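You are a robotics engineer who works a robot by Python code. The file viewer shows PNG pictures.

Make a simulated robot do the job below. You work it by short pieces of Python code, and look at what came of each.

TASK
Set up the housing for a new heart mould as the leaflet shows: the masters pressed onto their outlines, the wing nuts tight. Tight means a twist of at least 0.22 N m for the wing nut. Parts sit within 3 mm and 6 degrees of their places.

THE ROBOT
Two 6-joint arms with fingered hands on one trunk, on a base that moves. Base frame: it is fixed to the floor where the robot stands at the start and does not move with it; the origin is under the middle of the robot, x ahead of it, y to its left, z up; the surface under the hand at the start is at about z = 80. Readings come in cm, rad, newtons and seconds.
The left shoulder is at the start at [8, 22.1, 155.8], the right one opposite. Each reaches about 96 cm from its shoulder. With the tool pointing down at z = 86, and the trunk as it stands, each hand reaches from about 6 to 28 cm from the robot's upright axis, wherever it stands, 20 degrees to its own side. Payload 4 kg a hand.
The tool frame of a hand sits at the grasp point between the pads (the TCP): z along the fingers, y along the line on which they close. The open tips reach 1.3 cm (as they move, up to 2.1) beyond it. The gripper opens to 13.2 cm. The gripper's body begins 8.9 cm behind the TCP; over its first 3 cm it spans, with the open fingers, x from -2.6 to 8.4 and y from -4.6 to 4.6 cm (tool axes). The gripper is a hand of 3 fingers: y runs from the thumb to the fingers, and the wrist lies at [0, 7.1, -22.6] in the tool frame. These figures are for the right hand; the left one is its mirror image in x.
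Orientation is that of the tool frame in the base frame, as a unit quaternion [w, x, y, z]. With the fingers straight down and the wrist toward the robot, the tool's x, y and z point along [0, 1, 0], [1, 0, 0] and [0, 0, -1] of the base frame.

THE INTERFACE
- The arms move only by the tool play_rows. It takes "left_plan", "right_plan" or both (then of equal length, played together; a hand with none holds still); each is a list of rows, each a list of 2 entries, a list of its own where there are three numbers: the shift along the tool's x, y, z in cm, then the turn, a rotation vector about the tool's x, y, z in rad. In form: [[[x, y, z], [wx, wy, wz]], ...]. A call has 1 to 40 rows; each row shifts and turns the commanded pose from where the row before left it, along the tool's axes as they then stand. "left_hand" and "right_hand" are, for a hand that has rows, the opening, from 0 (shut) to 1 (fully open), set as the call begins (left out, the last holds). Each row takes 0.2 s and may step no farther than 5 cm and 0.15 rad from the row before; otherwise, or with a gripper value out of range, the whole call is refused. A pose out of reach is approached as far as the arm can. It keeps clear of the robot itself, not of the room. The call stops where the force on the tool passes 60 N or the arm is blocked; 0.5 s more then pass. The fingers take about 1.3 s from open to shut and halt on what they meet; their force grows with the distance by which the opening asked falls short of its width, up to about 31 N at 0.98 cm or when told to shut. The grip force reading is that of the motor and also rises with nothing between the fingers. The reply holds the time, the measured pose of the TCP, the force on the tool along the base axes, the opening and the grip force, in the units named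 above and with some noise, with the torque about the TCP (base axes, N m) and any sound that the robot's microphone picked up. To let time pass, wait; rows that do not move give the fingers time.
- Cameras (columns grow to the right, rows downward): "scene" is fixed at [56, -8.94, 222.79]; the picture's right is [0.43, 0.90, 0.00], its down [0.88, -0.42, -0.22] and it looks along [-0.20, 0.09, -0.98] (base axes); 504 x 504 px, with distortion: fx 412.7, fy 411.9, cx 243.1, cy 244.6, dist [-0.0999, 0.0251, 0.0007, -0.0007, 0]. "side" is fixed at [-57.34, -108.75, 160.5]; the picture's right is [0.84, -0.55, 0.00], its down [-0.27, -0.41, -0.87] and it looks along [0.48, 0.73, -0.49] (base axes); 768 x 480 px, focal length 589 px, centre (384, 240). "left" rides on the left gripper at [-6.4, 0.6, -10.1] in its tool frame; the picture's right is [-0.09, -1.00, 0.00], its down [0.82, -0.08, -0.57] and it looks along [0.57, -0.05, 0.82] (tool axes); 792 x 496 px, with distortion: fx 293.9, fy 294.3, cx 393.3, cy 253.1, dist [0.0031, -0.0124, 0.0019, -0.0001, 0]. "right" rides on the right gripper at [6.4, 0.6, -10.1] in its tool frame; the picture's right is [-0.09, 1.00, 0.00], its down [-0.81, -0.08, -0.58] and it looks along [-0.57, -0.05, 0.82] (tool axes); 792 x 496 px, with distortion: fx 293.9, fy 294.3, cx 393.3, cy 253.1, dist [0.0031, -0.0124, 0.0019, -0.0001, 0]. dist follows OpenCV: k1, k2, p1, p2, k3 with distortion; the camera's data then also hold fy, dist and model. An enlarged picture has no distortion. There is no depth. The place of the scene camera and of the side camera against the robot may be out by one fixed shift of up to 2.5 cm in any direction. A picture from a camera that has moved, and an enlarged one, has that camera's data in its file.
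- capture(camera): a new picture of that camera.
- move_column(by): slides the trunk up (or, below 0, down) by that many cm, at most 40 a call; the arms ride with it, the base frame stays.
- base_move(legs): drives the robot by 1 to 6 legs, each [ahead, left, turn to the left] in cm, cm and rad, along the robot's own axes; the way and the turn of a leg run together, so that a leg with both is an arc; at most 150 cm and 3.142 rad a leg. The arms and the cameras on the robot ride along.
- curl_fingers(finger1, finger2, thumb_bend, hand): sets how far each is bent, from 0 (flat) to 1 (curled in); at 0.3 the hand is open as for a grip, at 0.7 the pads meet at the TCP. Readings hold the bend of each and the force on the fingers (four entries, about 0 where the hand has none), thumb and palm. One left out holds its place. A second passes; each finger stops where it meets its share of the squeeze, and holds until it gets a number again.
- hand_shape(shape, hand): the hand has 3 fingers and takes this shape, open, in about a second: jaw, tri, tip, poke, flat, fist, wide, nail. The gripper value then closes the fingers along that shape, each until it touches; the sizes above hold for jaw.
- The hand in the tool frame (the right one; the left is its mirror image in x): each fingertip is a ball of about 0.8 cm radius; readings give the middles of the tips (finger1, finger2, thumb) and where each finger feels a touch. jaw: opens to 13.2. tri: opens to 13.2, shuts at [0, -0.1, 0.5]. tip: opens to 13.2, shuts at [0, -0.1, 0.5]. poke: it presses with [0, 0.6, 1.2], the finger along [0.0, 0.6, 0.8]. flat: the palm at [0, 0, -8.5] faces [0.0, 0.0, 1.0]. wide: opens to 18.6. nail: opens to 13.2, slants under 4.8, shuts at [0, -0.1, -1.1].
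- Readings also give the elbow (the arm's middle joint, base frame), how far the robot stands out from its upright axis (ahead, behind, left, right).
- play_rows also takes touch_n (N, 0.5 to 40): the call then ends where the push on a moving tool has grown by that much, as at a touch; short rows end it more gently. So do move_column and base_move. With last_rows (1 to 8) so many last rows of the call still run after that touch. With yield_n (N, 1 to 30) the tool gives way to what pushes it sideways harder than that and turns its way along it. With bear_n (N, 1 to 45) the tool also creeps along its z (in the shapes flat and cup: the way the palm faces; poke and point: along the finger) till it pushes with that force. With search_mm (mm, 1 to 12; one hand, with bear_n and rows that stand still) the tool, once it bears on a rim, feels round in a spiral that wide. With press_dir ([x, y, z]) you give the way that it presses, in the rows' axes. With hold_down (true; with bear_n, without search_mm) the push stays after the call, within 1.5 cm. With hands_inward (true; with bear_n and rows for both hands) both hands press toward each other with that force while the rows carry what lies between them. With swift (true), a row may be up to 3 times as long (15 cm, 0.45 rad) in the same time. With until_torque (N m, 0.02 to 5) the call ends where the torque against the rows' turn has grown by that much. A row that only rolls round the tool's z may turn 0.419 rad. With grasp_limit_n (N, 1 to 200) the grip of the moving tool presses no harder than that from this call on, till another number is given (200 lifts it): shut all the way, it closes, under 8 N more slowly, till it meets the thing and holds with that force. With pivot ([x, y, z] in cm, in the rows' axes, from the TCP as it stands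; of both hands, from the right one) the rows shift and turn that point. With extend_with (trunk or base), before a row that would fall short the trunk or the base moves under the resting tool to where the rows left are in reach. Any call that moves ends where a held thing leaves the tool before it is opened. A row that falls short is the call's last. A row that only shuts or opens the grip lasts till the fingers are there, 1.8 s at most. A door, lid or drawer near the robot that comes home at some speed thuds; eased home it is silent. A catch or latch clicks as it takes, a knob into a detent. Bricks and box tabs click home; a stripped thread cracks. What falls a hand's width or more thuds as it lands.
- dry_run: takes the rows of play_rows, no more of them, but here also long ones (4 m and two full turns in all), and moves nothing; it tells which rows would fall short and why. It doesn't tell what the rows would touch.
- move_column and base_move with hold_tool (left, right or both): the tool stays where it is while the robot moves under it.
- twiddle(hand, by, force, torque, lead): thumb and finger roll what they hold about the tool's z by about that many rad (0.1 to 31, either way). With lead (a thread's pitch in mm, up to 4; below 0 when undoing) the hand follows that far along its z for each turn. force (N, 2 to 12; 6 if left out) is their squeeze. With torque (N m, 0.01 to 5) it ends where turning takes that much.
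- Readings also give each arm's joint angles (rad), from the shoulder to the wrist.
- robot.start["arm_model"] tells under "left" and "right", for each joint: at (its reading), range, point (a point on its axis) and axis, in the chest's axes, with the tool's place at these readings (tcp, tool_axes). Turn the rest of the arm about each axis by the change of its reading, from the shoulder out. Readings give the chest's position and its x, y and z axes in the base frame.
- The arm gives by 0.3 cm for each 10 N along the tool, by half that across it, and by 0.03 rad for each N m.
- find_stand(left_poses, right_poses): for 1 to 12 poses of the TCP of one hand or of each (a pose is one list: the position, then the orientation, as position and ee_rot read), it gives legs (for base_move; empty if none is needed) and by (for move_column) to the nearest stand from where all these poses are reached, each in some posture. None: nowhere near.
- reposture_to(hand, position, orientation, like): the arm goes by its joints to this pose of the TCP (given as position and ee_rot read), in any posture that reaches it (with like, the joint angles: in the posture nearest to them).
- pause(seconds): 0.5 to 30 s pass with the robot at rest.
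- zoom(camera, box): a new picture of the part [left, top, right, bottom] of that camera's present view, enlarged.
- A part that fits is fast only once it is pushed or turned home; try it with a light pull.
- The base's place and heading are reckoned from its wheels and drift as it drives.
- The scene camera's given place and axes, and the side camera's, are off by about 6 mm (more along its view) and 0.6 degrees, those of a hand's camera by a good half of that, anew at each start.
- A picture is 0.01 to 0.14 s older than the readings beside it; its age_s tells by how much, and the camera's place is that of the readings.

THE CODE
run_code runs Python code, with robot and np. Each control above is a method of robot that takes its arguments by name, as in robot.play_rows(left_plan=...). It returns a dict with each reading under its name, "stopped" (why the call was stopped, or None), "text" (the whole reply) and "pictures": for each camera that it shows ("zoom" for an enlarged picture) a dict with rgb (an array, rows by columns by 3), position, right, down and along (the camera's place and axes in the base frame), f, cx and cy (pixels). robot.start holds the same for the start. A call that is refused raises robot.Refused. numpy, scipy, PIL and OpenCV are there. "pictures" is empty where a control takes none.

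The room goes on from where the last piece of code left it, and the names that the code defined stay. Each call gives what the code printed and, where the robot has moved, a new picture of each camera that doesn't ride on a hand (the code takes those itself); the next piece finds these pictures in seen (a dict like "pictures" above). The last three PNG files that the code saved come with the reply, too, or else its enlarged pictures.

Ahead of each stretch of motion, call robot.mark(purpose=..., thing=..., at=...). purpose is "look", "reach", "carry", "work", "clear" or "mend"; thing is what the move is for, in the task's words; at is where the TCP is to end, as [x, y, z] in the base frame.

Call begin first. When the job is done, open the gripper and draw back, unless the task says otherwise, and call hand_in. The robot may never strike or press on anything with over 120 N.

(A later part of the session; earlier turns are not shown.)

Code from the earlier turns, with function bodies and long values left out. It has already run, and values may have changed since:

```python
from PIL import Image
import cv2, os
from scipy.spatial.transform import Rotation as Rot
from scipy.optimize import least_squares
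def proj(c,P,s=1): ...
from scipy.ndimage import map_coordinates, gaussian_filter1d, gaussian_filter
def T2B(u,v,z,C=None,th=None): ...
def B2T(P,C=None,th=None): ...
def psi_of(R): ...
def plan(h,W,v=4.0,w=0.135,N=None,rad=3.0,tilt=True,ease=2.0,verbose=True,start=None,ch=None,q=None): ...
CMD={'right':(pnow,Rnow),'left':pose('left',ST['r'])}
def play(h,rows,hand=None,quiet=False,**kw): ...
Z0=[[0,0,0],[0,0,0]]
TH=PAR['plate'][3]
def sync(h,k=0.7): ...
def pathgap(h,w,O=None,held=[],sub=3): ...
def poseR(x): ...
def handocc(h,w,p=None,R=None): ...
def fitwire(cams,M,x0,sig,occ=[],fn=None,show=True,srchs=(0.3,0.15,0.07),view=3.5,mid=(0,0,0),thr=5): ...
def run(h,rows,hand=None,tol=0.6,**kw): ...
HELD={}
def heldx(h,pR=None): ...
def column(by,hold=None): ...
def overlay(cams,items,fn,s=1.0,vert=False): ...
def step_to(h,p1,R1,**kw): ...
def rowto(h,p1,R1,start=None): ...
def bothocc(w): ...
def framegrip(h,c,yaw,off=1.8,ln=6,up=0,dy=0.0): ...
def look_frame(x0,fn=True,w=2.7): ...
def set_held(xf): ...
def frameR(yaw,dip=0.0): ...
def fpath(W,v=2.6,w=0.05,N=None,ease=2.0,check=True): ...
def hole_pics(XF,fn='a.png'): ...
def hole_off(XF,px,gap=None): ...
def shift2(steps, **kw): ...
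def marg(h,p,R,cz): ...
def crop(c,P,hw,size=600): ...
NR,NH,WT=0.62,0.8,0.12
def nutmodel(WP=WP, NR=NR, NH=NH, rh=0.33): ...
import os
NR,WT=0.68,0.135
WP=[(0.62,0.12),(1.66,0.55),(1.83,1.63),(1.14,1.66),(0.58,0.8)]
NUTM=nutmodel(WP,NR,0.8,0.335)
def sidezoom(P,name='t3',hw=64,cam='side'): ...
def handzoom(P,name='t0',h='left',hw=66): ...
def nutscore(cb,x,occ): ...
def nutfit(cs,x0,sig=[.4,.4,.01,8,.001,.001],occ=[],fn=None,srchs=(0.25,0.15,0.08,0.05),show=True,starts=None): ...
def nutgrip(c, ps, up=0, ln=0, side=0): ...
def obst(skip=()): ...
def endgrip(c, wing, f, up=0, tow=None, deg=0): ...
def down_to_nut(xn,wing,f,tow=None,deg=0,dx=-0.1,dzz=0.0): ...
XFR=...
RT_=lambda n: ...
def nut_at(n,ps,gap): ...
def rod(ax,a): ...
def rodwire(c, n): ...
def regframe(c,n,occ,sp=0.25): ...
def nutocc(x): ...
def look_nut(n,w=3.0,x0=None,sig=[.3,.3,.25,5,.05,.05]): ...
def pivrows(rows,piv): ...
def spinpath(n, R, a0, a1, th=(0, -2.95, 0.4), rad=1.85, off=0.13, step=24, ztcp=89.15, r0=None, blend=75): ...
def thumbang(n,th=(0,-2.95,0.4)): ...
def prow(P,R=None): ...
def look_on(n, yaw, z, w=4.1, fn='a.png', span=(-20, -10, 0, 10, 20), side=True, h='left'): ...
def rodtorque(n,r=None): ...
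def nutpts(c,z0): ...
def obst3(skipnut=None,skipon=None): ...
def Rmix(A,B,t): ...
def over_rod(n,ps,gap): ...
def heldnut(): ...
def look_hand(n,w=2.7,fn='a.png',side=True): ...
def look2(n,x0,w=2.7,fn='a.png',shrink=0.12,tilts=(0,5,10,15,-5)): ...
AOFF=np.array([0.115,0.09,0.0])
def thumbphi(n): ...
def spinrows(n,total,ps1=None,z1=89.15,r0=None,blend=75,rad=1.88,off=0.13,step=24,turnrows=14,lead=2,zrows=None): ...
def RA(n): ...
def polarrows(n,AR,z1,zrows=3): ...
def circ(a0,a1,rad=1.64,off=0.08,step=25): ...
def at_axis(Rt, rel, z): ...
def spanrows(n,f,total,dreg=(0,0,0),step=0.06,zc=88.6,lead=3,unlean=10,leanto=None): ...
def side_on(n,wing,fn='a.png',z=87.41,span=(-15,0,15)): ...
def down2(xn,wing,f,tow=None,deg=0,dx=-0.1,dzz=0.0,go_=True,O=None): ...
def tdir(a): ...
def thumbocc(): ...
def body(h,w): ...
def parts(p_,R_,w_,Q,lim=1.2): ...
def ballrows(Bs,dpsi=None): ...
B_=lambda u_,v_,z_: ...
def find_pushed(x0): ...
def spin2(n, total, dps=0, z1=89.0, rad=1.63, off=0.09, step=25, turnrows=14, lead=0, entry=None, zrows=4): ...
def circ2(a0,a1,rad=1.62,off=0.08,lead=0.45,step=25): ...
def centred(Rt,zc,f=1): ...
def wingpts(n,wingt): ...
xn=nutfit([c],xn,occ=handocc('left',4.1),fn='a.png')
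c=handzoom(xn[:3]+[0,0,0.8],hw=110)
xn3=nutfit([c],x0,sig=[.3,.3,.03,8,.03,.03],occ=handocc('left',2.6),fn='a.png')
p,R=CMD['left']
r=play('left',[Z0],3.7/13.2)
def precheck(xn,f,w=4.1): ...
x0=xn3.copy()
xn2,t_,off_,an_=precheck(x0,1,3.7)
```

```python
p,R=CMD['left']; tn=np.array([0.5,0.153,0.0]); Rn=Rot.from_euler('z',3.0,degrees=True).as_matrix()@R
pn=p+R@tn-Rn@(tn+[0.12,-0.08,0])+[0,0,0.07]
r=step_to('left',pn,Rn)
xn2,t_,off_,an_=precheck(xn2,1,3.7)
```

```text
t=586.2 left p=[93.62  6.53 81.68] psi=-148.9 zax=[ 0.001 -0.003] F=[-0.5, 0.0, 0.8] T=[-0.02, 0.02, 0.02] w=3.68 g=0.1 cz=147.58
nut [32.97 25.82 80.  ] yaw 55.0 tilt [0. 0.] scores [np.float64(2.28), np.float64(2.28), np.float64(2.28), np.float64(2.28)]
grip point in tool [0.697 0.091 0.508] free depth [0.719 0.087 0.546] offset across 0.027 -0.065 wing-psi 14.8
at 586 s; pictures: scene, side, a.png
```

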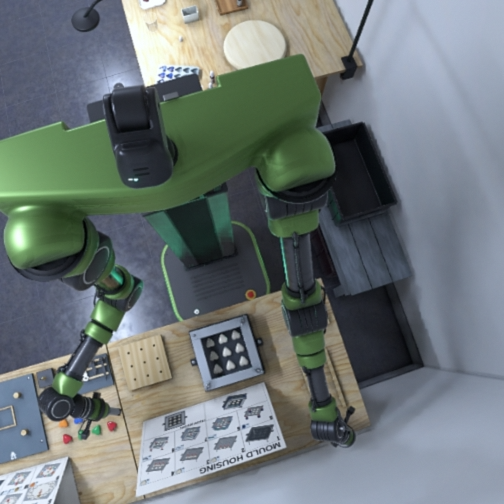

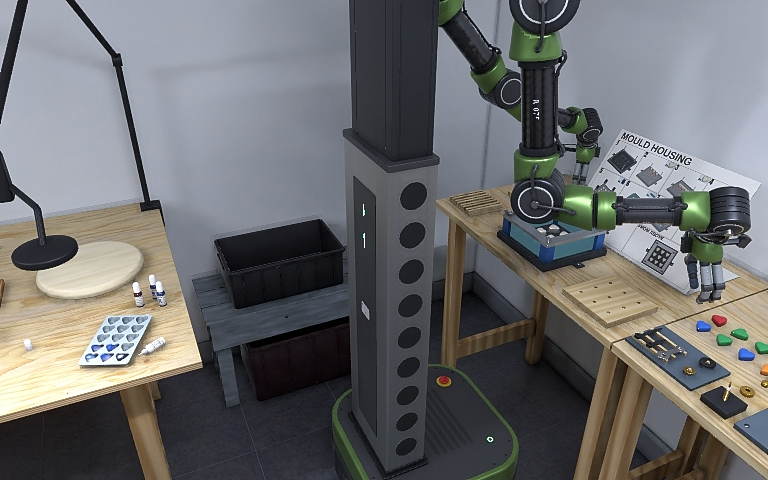

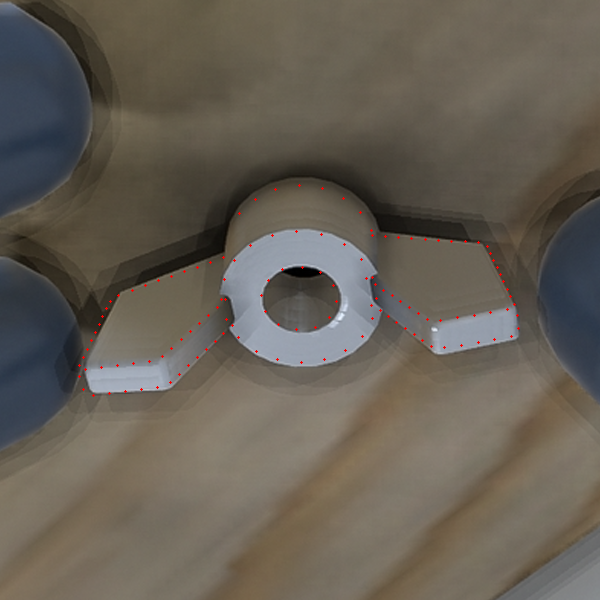

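```python
r=play('left',[Z0]*3,2.15/13.2,grasp_limit_n=10)
print(r['left_finger forces'],r['left_fingertips'],r.get('left_touch'))
c=handzoom(xn2[:3]+[0,0,0.8],hw=110); x0=xn2.copy(); x0[:3]+=CMD['left'][1]@[0.04,0.15,0]; xn3=nutfit([c],x0,sig=[.3,.3,.03,8,.03,.03],occ=handocc('left',2.6),fn='a.png')
p,R=CMD['left']; print('nut in tool',(R.T@(xn3[:3]-p)).round(2),'wing-psi',(xn3[3]-psi_of(R))%180, p)
```

```text
t=587.3 left p=[93.62  6.54 81.68] psi=-148.8 zax=[-0.001 -0.002] F=[-0.8, -0.1, 0.5] T=[-0.02, 0.03, 0.0] w=2.65 g=10.1 cz=147.58
[0.0, 7.1, 0.0, 0.0, 7.2, 0.1] [[-1.23, 1.5, 0.28], [1.15, 2.39, 0.62], [0.01, -2.03, 0.35]] [None, [1.09, 1.81, 0.57], [0.16, -1.39, 0.29]]
nut [32.87 25.65 80.01] yaw 54.4 tilt [1.1 2.1] scores [np.float64(2.2), np.float64(2.19), np.float64(2.19), np.float64(2.18)]
nut in tool [0.76 0.27 1.7 ] wing-psi 14.236999680779945 [93.682  6.533 81.707]
at 587 s; pictures: scene, side, a.png
```

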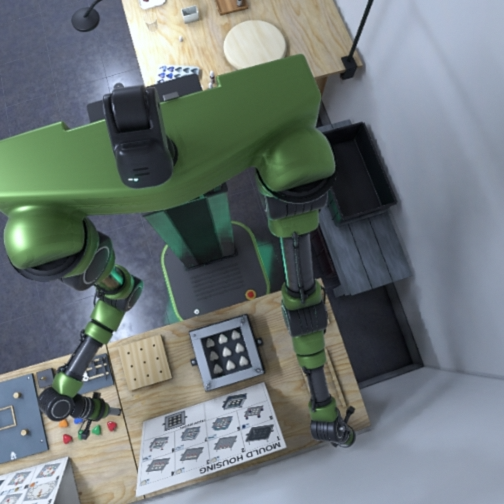

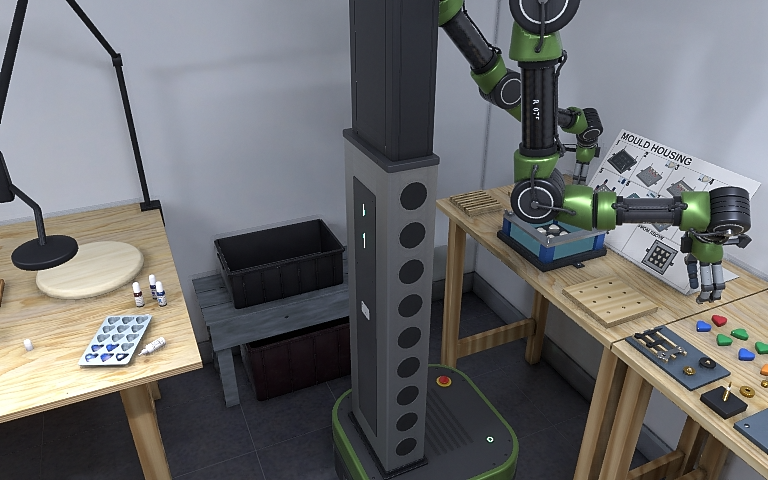

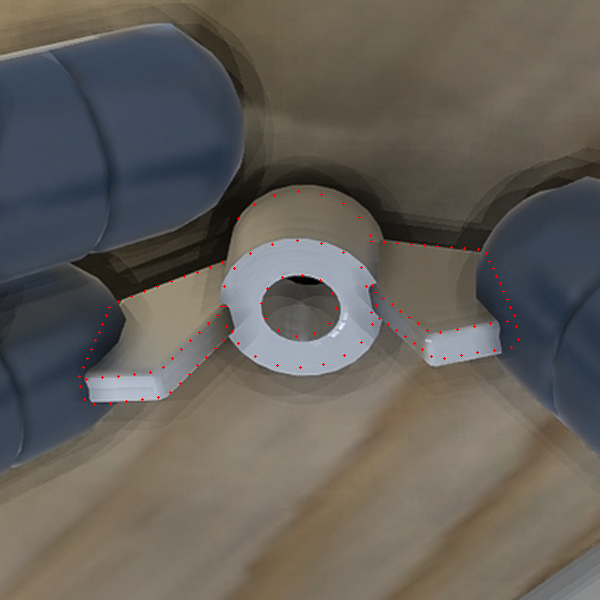

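```python
p,R=CMD['left']
HELD['left']=(np.array([0.63,0.27,1.66]),R.T@poseR(np.r_[0,0,0,xn3[3],0,0]))
NUTSIN=[]; rn=(-1,-1); p1,R1=over_rod(rn,-112,0.15)
robot.mark(purpose='carry',thing='wing nut',at=(p1-[0,0,1.45]).round(2).tolist())
r=column(10.9); p,R=CMD['left']; print(r['left_finger forces'],r['left_fingertips'],p)
rows=plan('left',[(T2B(14,21,92.8),R,8.0),(np.r_[p1[:2],92.2]+[1.0,1.5,0.2],Rmix(R,R1,0.9),2.0),(p1,R1)],v=3.8,w=0.12,ease=2.5)
print(pathgap('left',2.7,obst3(),held=heldnut()),len(rows)); print(robot.dry_run(left_plan=rows)['text'])
c=handzoom(heldx('left')[:3]+[0,0,0.8],hw=110); xx=nutfit([c],heldx('left')+np.r_[0.1*R[:,0],0,0,0],sig=[.3,.3,.03,8,.06,.06],occ=handocc('left',2.6),fn='a.png'); print('nut in tool',(R.T@(xx[:3]-p)).round(2),'wing-psi',(xx[3]-psi_of(R))%180)
```

```text
t=589.4 left p=[93.75  6.45 92.53] psi=-148.8 zax=[-0.001 -0.002] F=[0.1, -0.3, -0.4] T=[0.02, 0.0, 0.01] w=2.64 g=10.0 cz=158.34
t=589.4 right p=[ 57.23 -56.06  99.84] psi=-124.0 zax=[ 0.133 -0.103] F=[-0.1, 0.0, -0.3] T=[-0.01, 0.02, -0.04] w=3.68 g=0.0 cz=158.34
[0.1, 7.3, 0.0, 0.0, 7.3, 0.1] [[-1.17, 1.35, 0.28], [1.15, 2.39, 0.62], [0.01, -2.03, 0.35]] [93.682  6.451 92.458]
left rows 18 tilt 0.0 margins [0.71 1.09 0.57 2.16 0.09 0.88] ikerr 0.01 maxdq 0.2
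{'rods': (-0.08, 18.0), 'wall': (1.34, 0.0), 'frame': (1.59, 18.0), 'post4': (2.3, 18.0), 'walls': (2.39, 18.0), 'on': (1.91, 10.3)} 18
every row is in reach
left fingertips at the last pose, as now bent (base frame): [[46.1, -21.3, 90.5], [47.6, -23.4, 90.2], [48.9, -19.0, 90.5]]
nut [32.86 25.57 90.8 ] yaw 53.2 tilt [0.3 3.1] scores [np.float64(1.89), np.float64(1.88), np.float64(1.88), np.float64(1.88)]
nut in tool [0.74 0.29 1.66] wing-psi 13.119565104307924
at 589 s; pictures: scene, side, a.png
```

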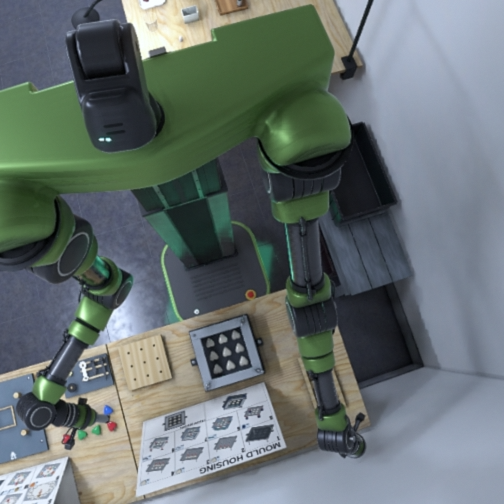

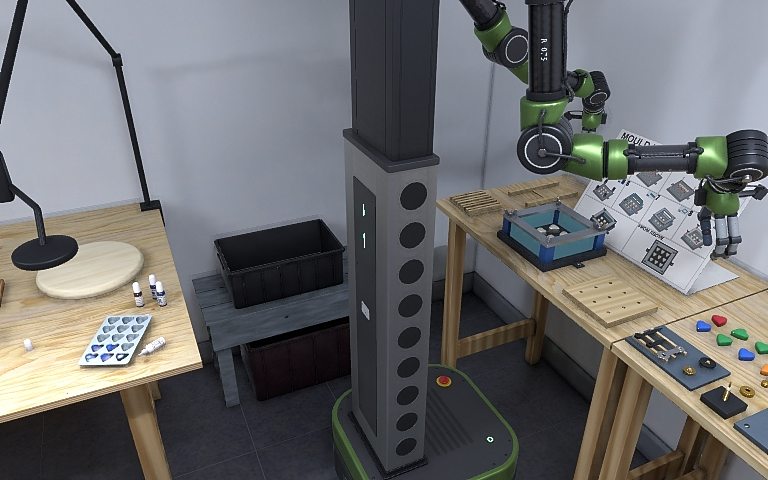

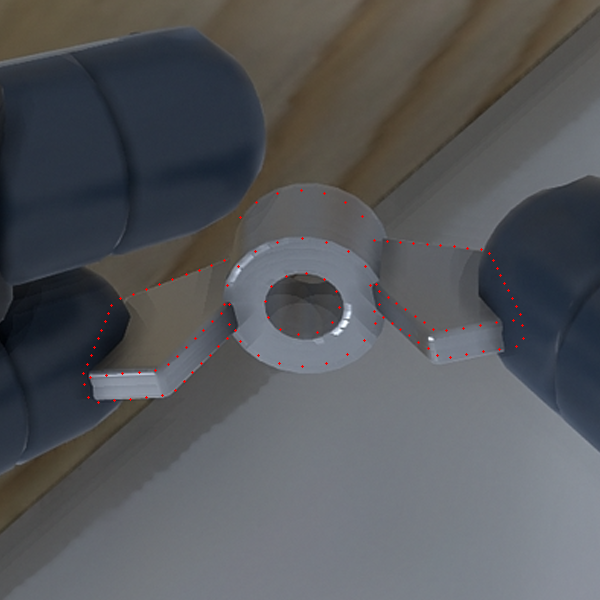

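```python
r=run('left',rows); sync('left')
print(r['left_finger forces'],r['left_fingertips'],CMD['left'][0]-p1)
x0=heldx('left'); x0[:3]+=-AOFF+[0,0,0.15]
xh,dn,dreg=look2(rn,x0,tilts=(1,5))
```

```text
t=593.8 left p=[ 47.63 -20.75  90.76] psi=-120.6 zax=[0.007 0.002] F=[0.3, 0.0, -0.2] T=[-0.07, 0.0, 0.01] w=2.65 g=10.6 cz=158.35
[0.0, 8.1, 0.0, 0.0, 7.9, 0.0] [[-1.17, 1.35, 0.28], [1.24, 2.39, 0.47], [-0.01, -2.1, 0.35]] [-0.17   0.035  0.01 ]
reg [ 0.02 -0.02  0.21]
nut [-8.25 -8.3  89.26] yaw 81.2 tilt [-3.4  2.5] scores [np.float64(1.86), np.float64(1.85), np.float64(1.84), np.float64(1.47)]
nut minus rod tip: base [-0.073 -0.091  0.298] tool [-0.015  0.114 -0.299] axis in tool [ 0.01  -0.078 -0.997]
at 594 s; pictures: scene, side, a.png
```

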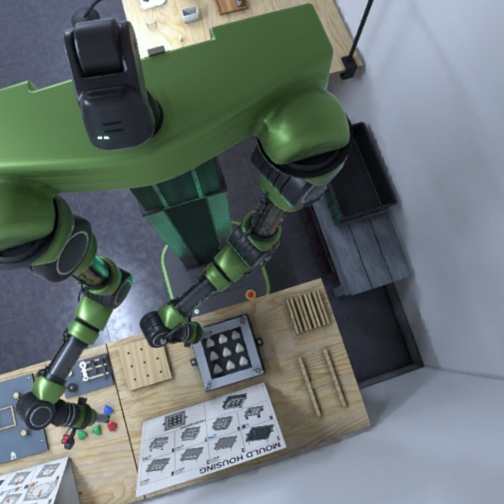

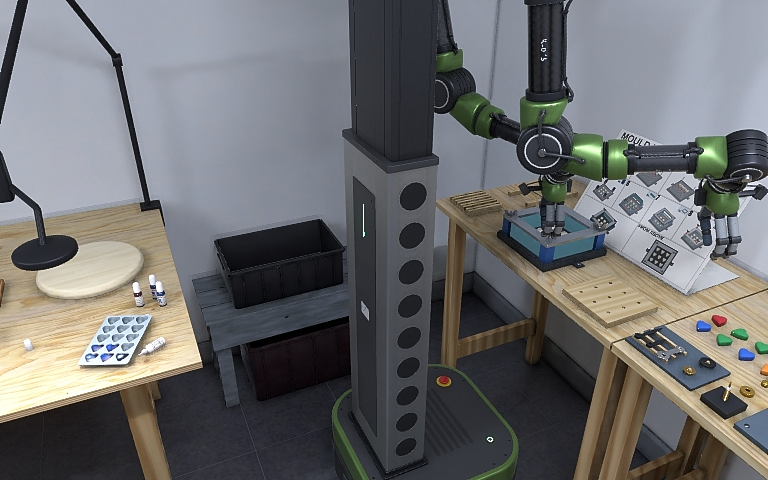

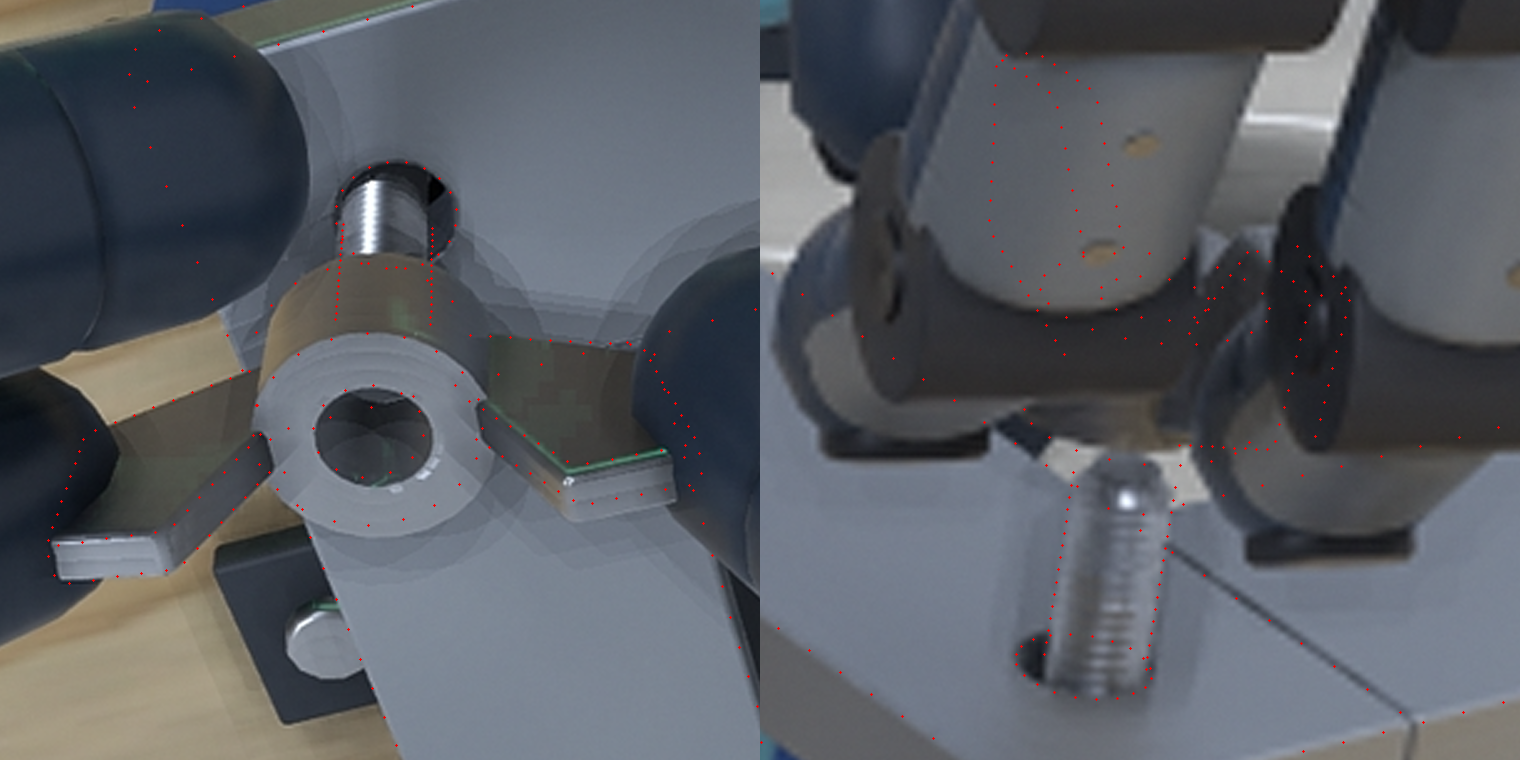

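```python
p,R=CMD['left']; pbeg=p.copy(); piv=[0.62,0.27,0]
rows=pivrows([[[0.01,-0.09,0.12],[0,0,0]],[[0,0,0.15],[0,0,0]]]+[[[0,0,0.19],[0,0,0]]]*5+[[[0,0,0.13],[0,0,0]],[[0,0,0.11],[0,0,0.03]],[[0,0,0.1],[0,0,0.04]],[[0,0,0.08],[0,0,0.04]]],piv)
r=play('left',rows,touch_n=4.0)
print(r['left_finger forces'],r['left_fingertips'],r.get('left_touch')); sync('left'); print('moved',(R.T@(CMD['left'][0]-pbeg)).round(2))
p,R=CMD['left']
xo=look_on(rn,psi_of(R)-TH+15,87.87,w=2.7,span=(-5,0,5,10))
```

```text
t=596.6 left p=[ 48.01 -20.71  89.36] psi=-124.8 zax=[0.006 0.005] F=[-0.4, -0.7, -0.4] T=[-0.04, -0.02, -0.02] w=2.21 g=0.1 cz=158.35
    ['stopped in row 11 (left hand): the held thing left the tool; the commanded pose is now the measured one']
[0.0, 0.0, 0.0, 0.1, 0.0, 0.0] [[-1.11, 1.83, 0.47], [1.2, 1.79, 0.56], [-0.03, -2.02, 0.44]] None
moved [ 0.23 -0.2   1.52]
reg [0.03 0.05 0.12]
nut [-8.18 -8.22 87.8 ] yaw -89.7 tilt [ 0. -0.] scores [np.float64(1.1), np.float64(1.07), np.float64(1.06), np.float64(1.04)]
above frame 0.389 wing (table) 90.3
at 597 s; pictures: scene, side, a.png
```

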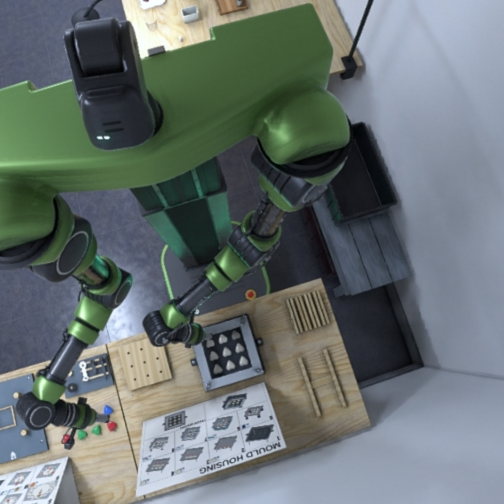

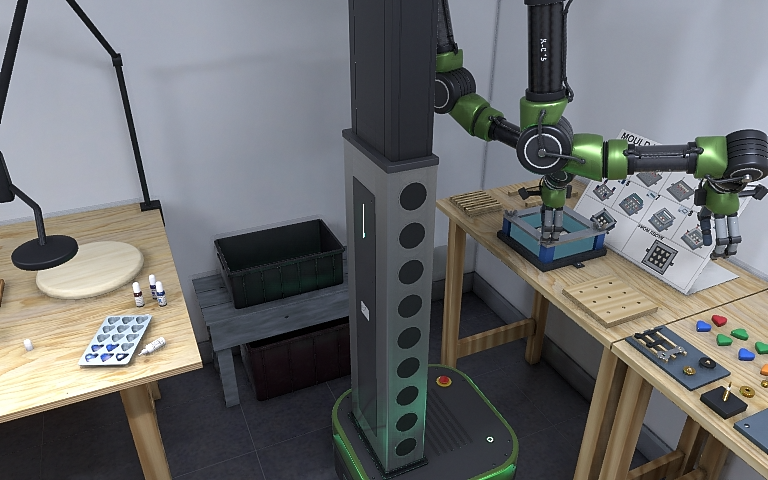

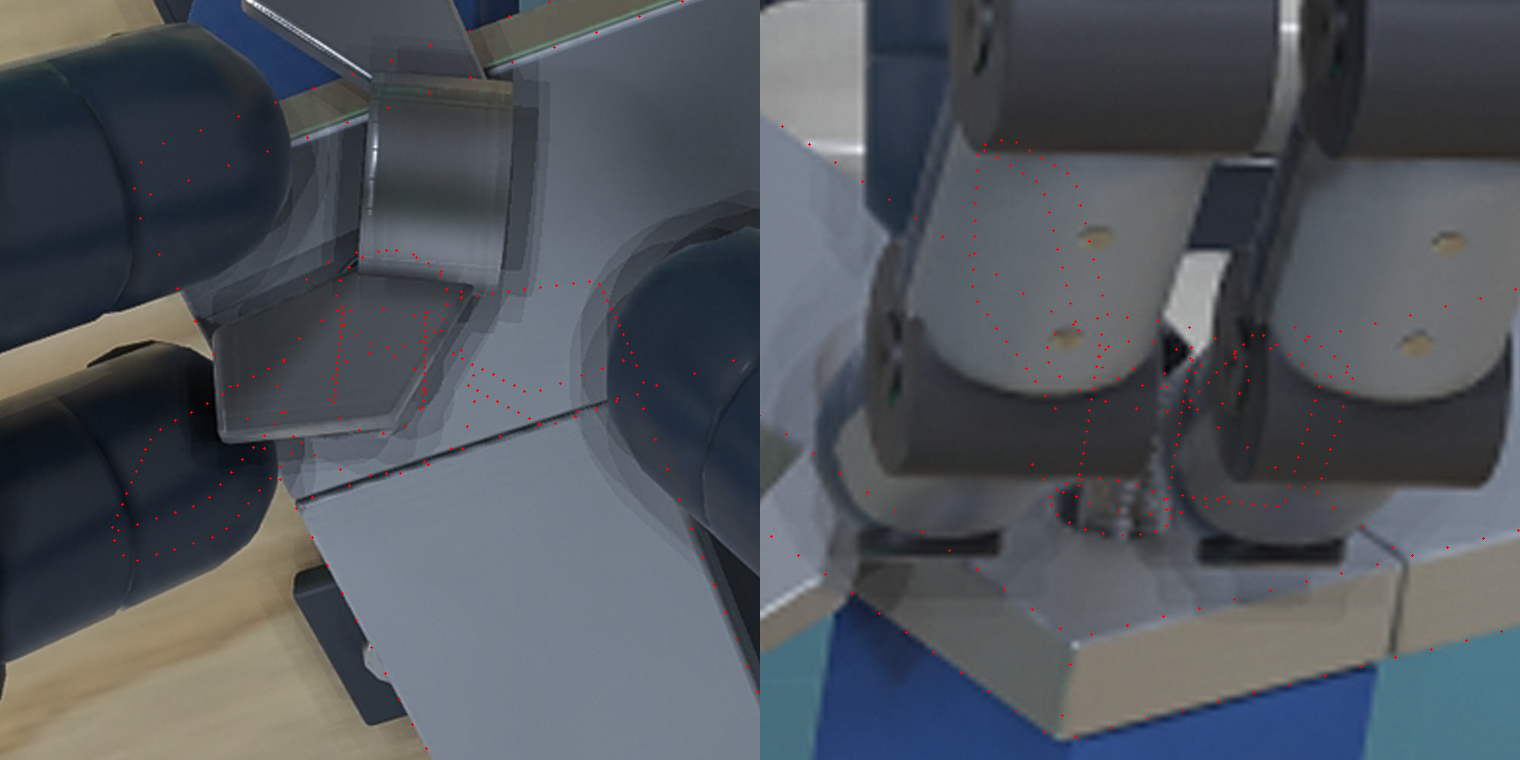

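```python
import inspect
rn=(-1,-1)
P=RT_(rn)+[0,0,-0.8]
ch=handzoom(P,name='t0',hw=130); cs_=sidezoom(P,name='t3',hw=20); cc=sidezoom(P,name='t4',hw=22,cam='scene')
for c,n in ((ch,'a.png'),(cs_,'b.png'),(cc,'c.png')):
    print(c['rgb'].shape); Image.fromarray(c['rgb'].astype(np.uint8)).save(n)
print(CMD['left'], RT_(rn), RA(rn))
```

```text
(498, 792, 3)
(480, 768, 3)
(504, 504, 3)
(array([ 47.933, -20.664,  89.262]), array([[ 0.821, -0.57 ,  0.004],
       [-0.57 , -0.821,  0.008],
       [-0.002, -0.009, -1.   ]])) [ 48.076 -21.403  88.96 ] [ 48.191 -21.313  88.96 ]
at 597 s; pictures: a.png, b.png, c.png
```

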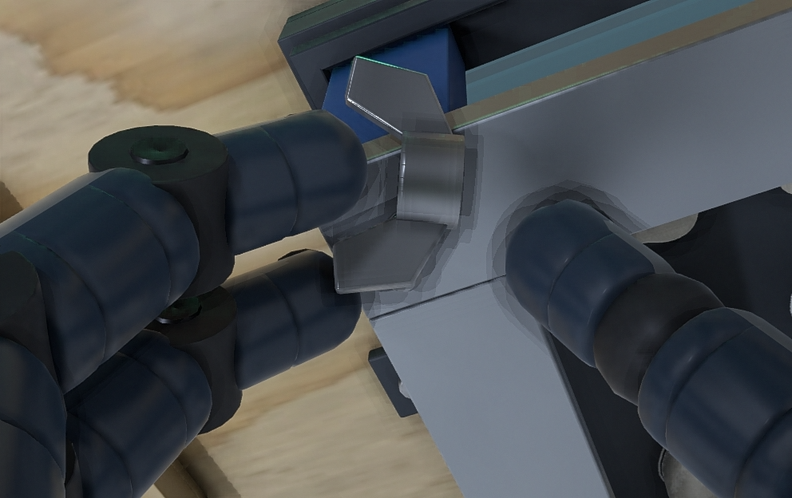

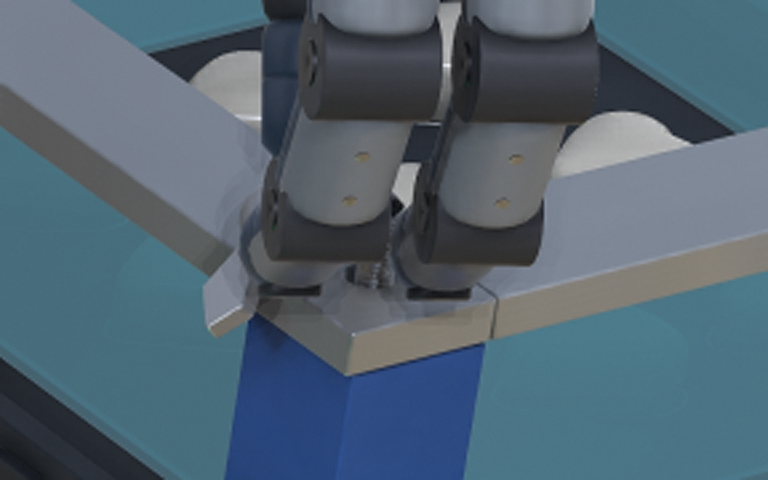

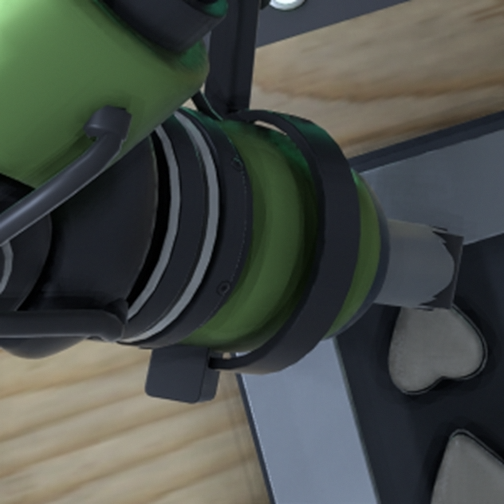

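```python
import scipy
print(WP,WT,NR,NH)
p,R=CMD['left']; occ=handocc('left',2.2)
c=dict(ch); c['position']=np.array(c['position'])-AOFF-0.1*R[:,0]
blob=[(RT_(rn)+R[:,0]*-2.5+[0,0,-1],RT_(rn)+[0,0,-0.3],1.1)]
c2,M1=regframe(c,rn,occ+blob,0.15); print('reg',(c2['position']-c['position']).round(2))
cs2,M2=regframe(cs_,rn,occ+blob,0.1)
pts=np.array([[s*WP[i][0],0,WP[i][1]] for s in (1,-1) for i in (1,2,3)])
uv=np.array([(427,74),(356,57),(346,100),(414,287),(336,290),(335,243)],float)
def R6(v): return Rot.from_rotvec(v).as_matrix()
sol=[]
for k in range(40):
    rv=Rot.random(random_state=k).as_rotvec()
    for sg in (1,-1):
        f=lambda x:(proj(c2,(pts+[0,sg*WT,0])@R6(x[3:]).T+x[:3])-uv).ravel()
        s=least_squares(f,np.r_[RT_(rn)+[0,0,-1],rv]); 
        Rn=R6(s.x[3:])
        if (Rn[:,1]*sg)@(np.array(c2['position'])-s.x[:3])>0: sol.append((s.cost,sg,s.x))
sol.sort(key=lambda a:a[0]); last=-1
for co,sg,x in sol:
    if abs(co-last)>0.01: print(round(co,1),sg,B2T(x[:3]).round(2),(R.T@R6(x[3:])).round(2).tolist()); last=co
```

```text
[(0.62, 0.12), (1.66, 0.55), (1.83, 1.63), (1.14, 1.66), (0.58, 0.8)] 0.135 0.68 0.8
reg [0.02 0.04 0.12]
11.5 -1 [-9.3  -6.92 88.61] [[-0.61, 0.79, -0.03], [0.01, 0.05, 1.0], [0.79, 0.61, -0.04]]
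64.1 -1 [-9.03 -7.08 88.12] [[-0.99, 0.16, -0.02], [-0.03, -0.03, 1.0], [0.16, 0.99, 0.04]]
19925.4 -1 [  8.77 -18.02  46.67] [[-0.9, 0.43, -0.11], [-0.02, 0.22, 0.98], [0.44, 0.88, -0.19]]
20892.6 -1 [ 10.69 -19.2   42.2 ] [[-0.89, 0.43, -0.11], [-0.01, 0.22, 0.98], [0.45, 0.88, -0.19]]
25636.9 -1 [ 24.93 -28.46   8.75] [[-0.88, 0.33, -0.34], [0.04, 0.76, 0.65], [0.47, 0.56, -0.68]]
27298.3 -1 [ 36.78 -35.11 -18.15] [[-0.89, 0.45, -0.06], [0.0, 0.13, 0.99], [0.46, 0.88, -0.12]]
at 597 s; pictures: none, as the robot has not moved
```

```python
def tox(pos,Rw):
    z=Rw[:,2]; ax=np.cross([0,0,1.],z); an=np.arctan2(np.linalg.norm(ax),z[2]); ax=ax/np.linalg.norm(ax)*an; Rz=Rot.from_rotvec(ax).as_matrix().T@Rw
    return np.r_[pos,np.degrees(np.arctan2(Rz[1,0],Rz[0,0])),ax[:2]]
cands=[]; last=-1
for co,sg,x in sol:
    if abs(co-last)>0.01 and co<1000: cands.append(tox(x[:3],R6(x[3:]))); last=co
ims=[]
for x in cands:
    row=[]
    for cc_i,M in ((c2,M1),(cs2,M2)):
        q=crop(cc_i,RT_(rn)+T2B(-0.8,0.8,0)-T2B(0,0,0)+[0,0,-0.8],3.0,700); overlay([q],[(NUTM,x),(M,XFR)],'tmp_.png'); row.append(np.array(Image.open('tmp_.png')))
    ims.append(np.hstack(row))
os.remove('tmp_.png'); Image.fromarray(np.vstack(ims)).save('a.png')
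```

```text
at 597 s; pictures: a.png
```

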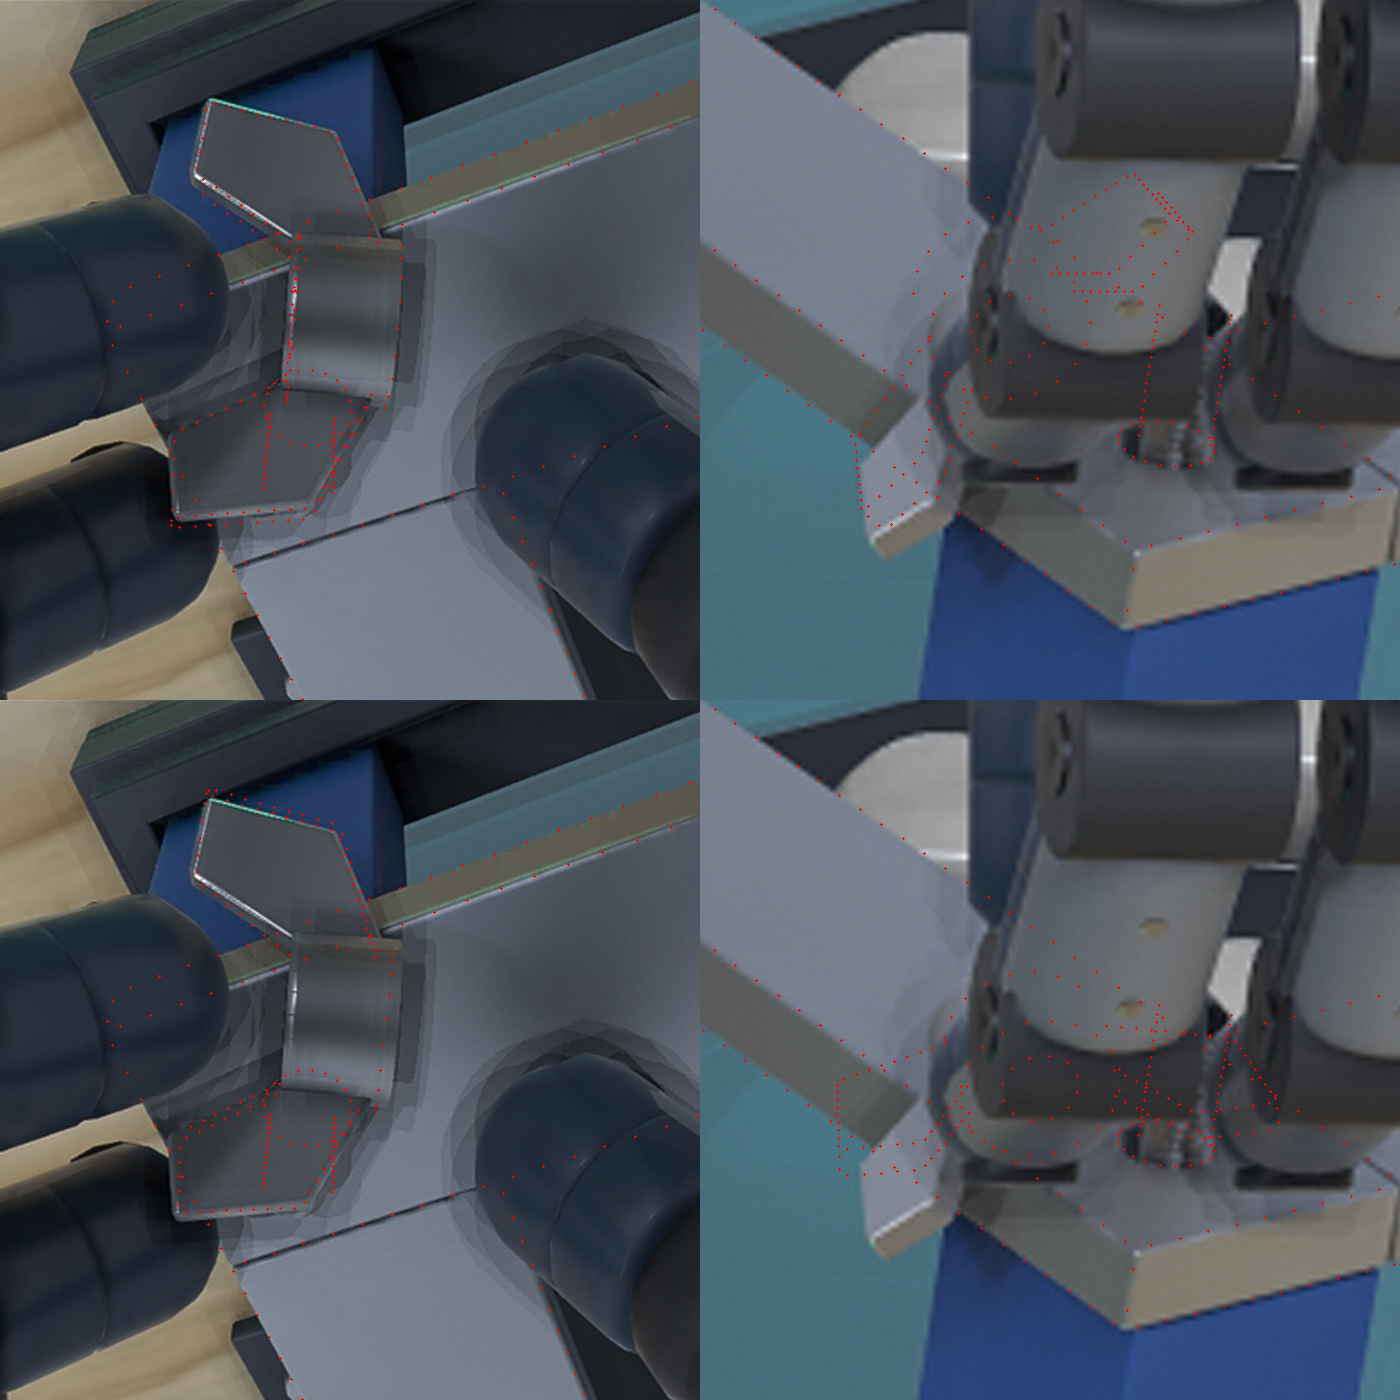

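```python
cs2c=[crop(q,cands[0][:3],3.0) for q in (c2,cs2)]
d_=c2['position']-c['position']
occ2=[(a+d_-AOFF,b+d_-AOFF,r_-0.08) for a,b,r_ in occ]
xl=fitwire([dict(q,rgb=gaussian_filter(q['rgb'],(1.5,1.5,0))) for q in cs2c],NUTM,cands[0],[.3,.3,.3,10,.2,.2],occ=occ2,srchs=(0.1,0.06,0.04),thr=2.5,fn='a.png',view=2.6)
Rn=poseR(xl); print(B2T(xl[:3]).round(2),(R.T@Rn).round(2))
def nutsolid():
    Q=[];L=[]
    for a in np.arange(0,6.28,0.15):
        for z in np.linspace(0,NH,6): Q.append((NR*np.cos(a),NR*np.sin(a),z)); L.append('hub')
    from matplotlib.path import Path
    return Q,L
Q=[];L=[]
for a in np.arange(0,6.28,0.15):
    for z in np.linspace(0,NH,6): Q.append((NR*np.cos(a),NR*np.sin(a),z)); L.append('hub')
    for z in (0,NH):
        for r_ in (0.35,0.5): Q.append((r_*np.cos(a),r_*np.sin(a),z)); L.append('hub')
poly=np.array(WP,np.float32)
for s in(1,-1):
    for r_ in np.arange(0.55,1.9,0.04):
        for z in np.arange(0.1,1.7,0.04):
            if cv2.pointPolygonTest(poly,(float(r_),float(z)),True)>-0.01:
                for y in(-WT,WT): Q.append((s*r_,y,z)); L.append('w+' if s>0 else 'w-')
NQ=np.array(Q); NL=np.array(L); W=NQ@Rn.T+xl[:3]; WTb=np.array([B2T(w) for w in W])
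r=robot.pause(seconds=0.5) if False else None
pt=p+d_-AOFF-R[:,2]*0.22
print('tool in picture frame',B2T(pt).round(2))
for k in('hub','w+','w-'):
    m=NL==k; q=WTb[m]
    dfr=np.linalg.norm(np.c_[np.maximum(-9.6-q[:,0],0),np.maximum(-9.6-q[:,1],0),np.maximum(q[:,2]-87.41,0)],axis=1)
    drod=np.linalg.norm(np.c_[np.maximum(np.linalg.norm(W[m][:,:2]-RT_(rn)[:2],axis=1)-0.3,0),np.maximum(q[:,2]-88.96,0)],axis=1)
    print(k,'frame',dfr.min().round(2),'rod',drod.min().round(2),NQ[m][drod.argmin()].round(2),parts(pt,R,2.2,W[m]),'z',q[:,2].min().round(2),q[:,2].max().round(2))
print('origin in tool',(R.T@(xl[:3]-pt)).round(2),'rod tip in tool',(R.T@(RT_(rn)-pt)).round(2))
```

```text
wire [  47.175  -19.962   88.599 -165.247    1.261   -0.915] n [83, 28] med 0.55
[-9.3  -6.91 88.6 ] [[-0.63  0.77 -0.02]
 [ 0.    0.03  1.  ]
 [ 0.78  0.63 -0.02]]
tool in picture frame [-8.54 -7.55 89.6 ]
hub frame 0.51 rod 0.6 [-0.43  0.53  0.64] {'f-0': 0.48, 'th0': 0.97} z 87.92 89.29
w+ frame 0.45 rod 1.54 [0.59 0.14 0.62] {'f-0': 0.62} z 87.12 88.24
w- frame 1.57 rod 0.63 [-1.07  0.14  0.62] {'f+0': 0.55, 'f-0': 0.24, 'th0': 1.11} z 88.98 90.12
origin in tool [-0.97 -0.23  1.01] rod tip in tool [0.59 0.44 0.64]
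at 597 s; pictures: a.png
```

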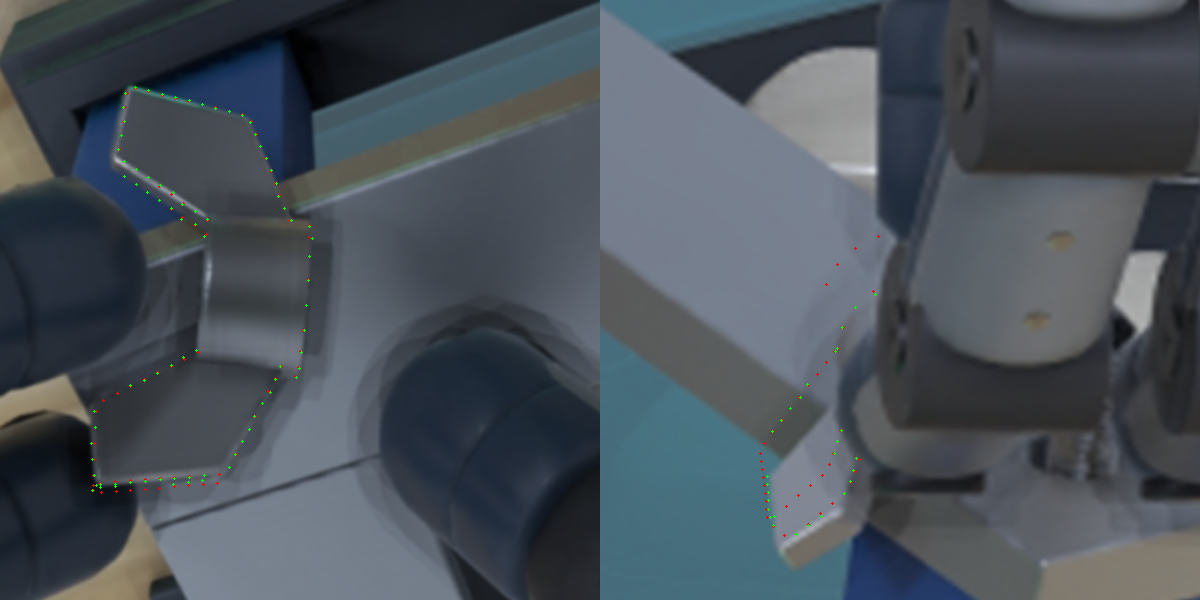

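```python
vd=xl[:3]-c2['position']; vd/=np.linalg.norm(vd)
cb=[dict(q,rgb=gaussian_filter(q['rgb'],(1.5,1.5,0))) for q in cs2c]
def contacts(x,pt,R,w=2.2):
    W=NQ@poseR(x).T+x[:3]; WTb=np.array([B2T(w_) for w_ in W])
    for k in('hub','w+','w-'):
        m=NL==k; q=WTb[m]
        dfr=np.max(np.c_[-9.6-q[:,0],-9.6-q[:,1],q[:,2]-87.41],axis=1)
        drod=np.max(np.c_[np.linalg.norm(W[m][:,:2]-RT_(rn)[:2],axis=1)-0.3,q[:,2]-88.96],axis=1)
        print('  ',k,'frame',dfr.min().round(2),'rod',drod.min().round(2),NQ[m][drod.argmin()].round(2),parts(pt,R,w,W[m]),'z',q[:,2].min().round(2),q[:,2].max().round(2))
X=[]
for dd in (0.3,0.45,0.6):
    x0=xl.copy(); x0[:3]+=vd*dd
    x=fitwire(cb,NUTM,x0,[.2,.2,.05,10,.2,.2],occ=occ2,srchs=(0.08,0.06,0.04),thr=2.5,fn=f'{"abc"[len(X)]}.png',view=2.6); X.append(x)
    print(B2T(x[:3]).round(2),(R.T@poseR(x)).round(2).tolist()); contacts(x,pt,R)
```

```text
wire [  47.293  -20.016   88.257 -165.136    1.278   -0.895] n [84, 37] med 0.6
[-9.18 -6.94 88.26] [[-0.64, 0.77, -0.0], [0.01, 0.02, 1.0], [0.77, 0.64, -0.02]]
   hub frame 0.17 rod 0.46 [-0.43  0.53  0.64] {'f-0': 0.52, 'th0': 0.98} z 87.58 88.94
   w+ frame 0.1 rod 1.41 [0.59 0.14 0.7 ] {'f-0': 0.87} z 86.79 87.9
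   w- frame 1.22 rod 0.22 [-1.27  0.14  0.7 ] {'f+0': 0.25, 'f-0': 0.29, 'th0': 1.12} z 88.63 89.76
wire [  47.313  -20.026   88.21  -166.031    1.274   -0.894] n [82, 40] med 0.6
[-9.16 -6.95 88.21] [[-0.65, 0.76, -0.01], [0.01, 0.02, 1.0], [0.76, 0.65, -0.02]]
   hub frame 0.12 rod 0.44 [-0.43  0.53  0.64] {'f-0': 0.54, 'th0': 0.99} z 87.53 88.9
   w+ frame 0.08 rod 1.4 [0.59 0.14 0.7 ] {'f-0': 0.89} z 86.76 87.86
   w- frame 1.16 rod 0.16 [-1.31  0.14  0.66] {'f+0': 0.19, 'f-0': 0.32, 'th0': 1.12} z 88.57 89.7
wire [  47.399  -20.063   88.01  -165.319    1.304   -0.87 ] n [90, 25] med 0.57
[-9.07 -6.97 88.01] [[-0.66, 0.75, 0.02], [0.02, -0.01, 1.0], [0.75, 0.66, -0.01]]
   hub frame -0.08 rod 0.33 [-0.43  0.53  0.8 ] {'f-0': 0.61, 'th0': 1.01} z 87.33 88.69
   w+ frame -0.07 rod 1.3 [0.59 0.14 0.74] {'f-0': 1.06} z 86.56 87.66
   w- frame 0.95 rod 0.0 [-1.39  0.14  0.66] {'f+0': 0.02, 'f-0': 0.47, 'th0': 1.13} z 88.36 89.47
at 597 s; pictures: a.png, b.png, c.png
```

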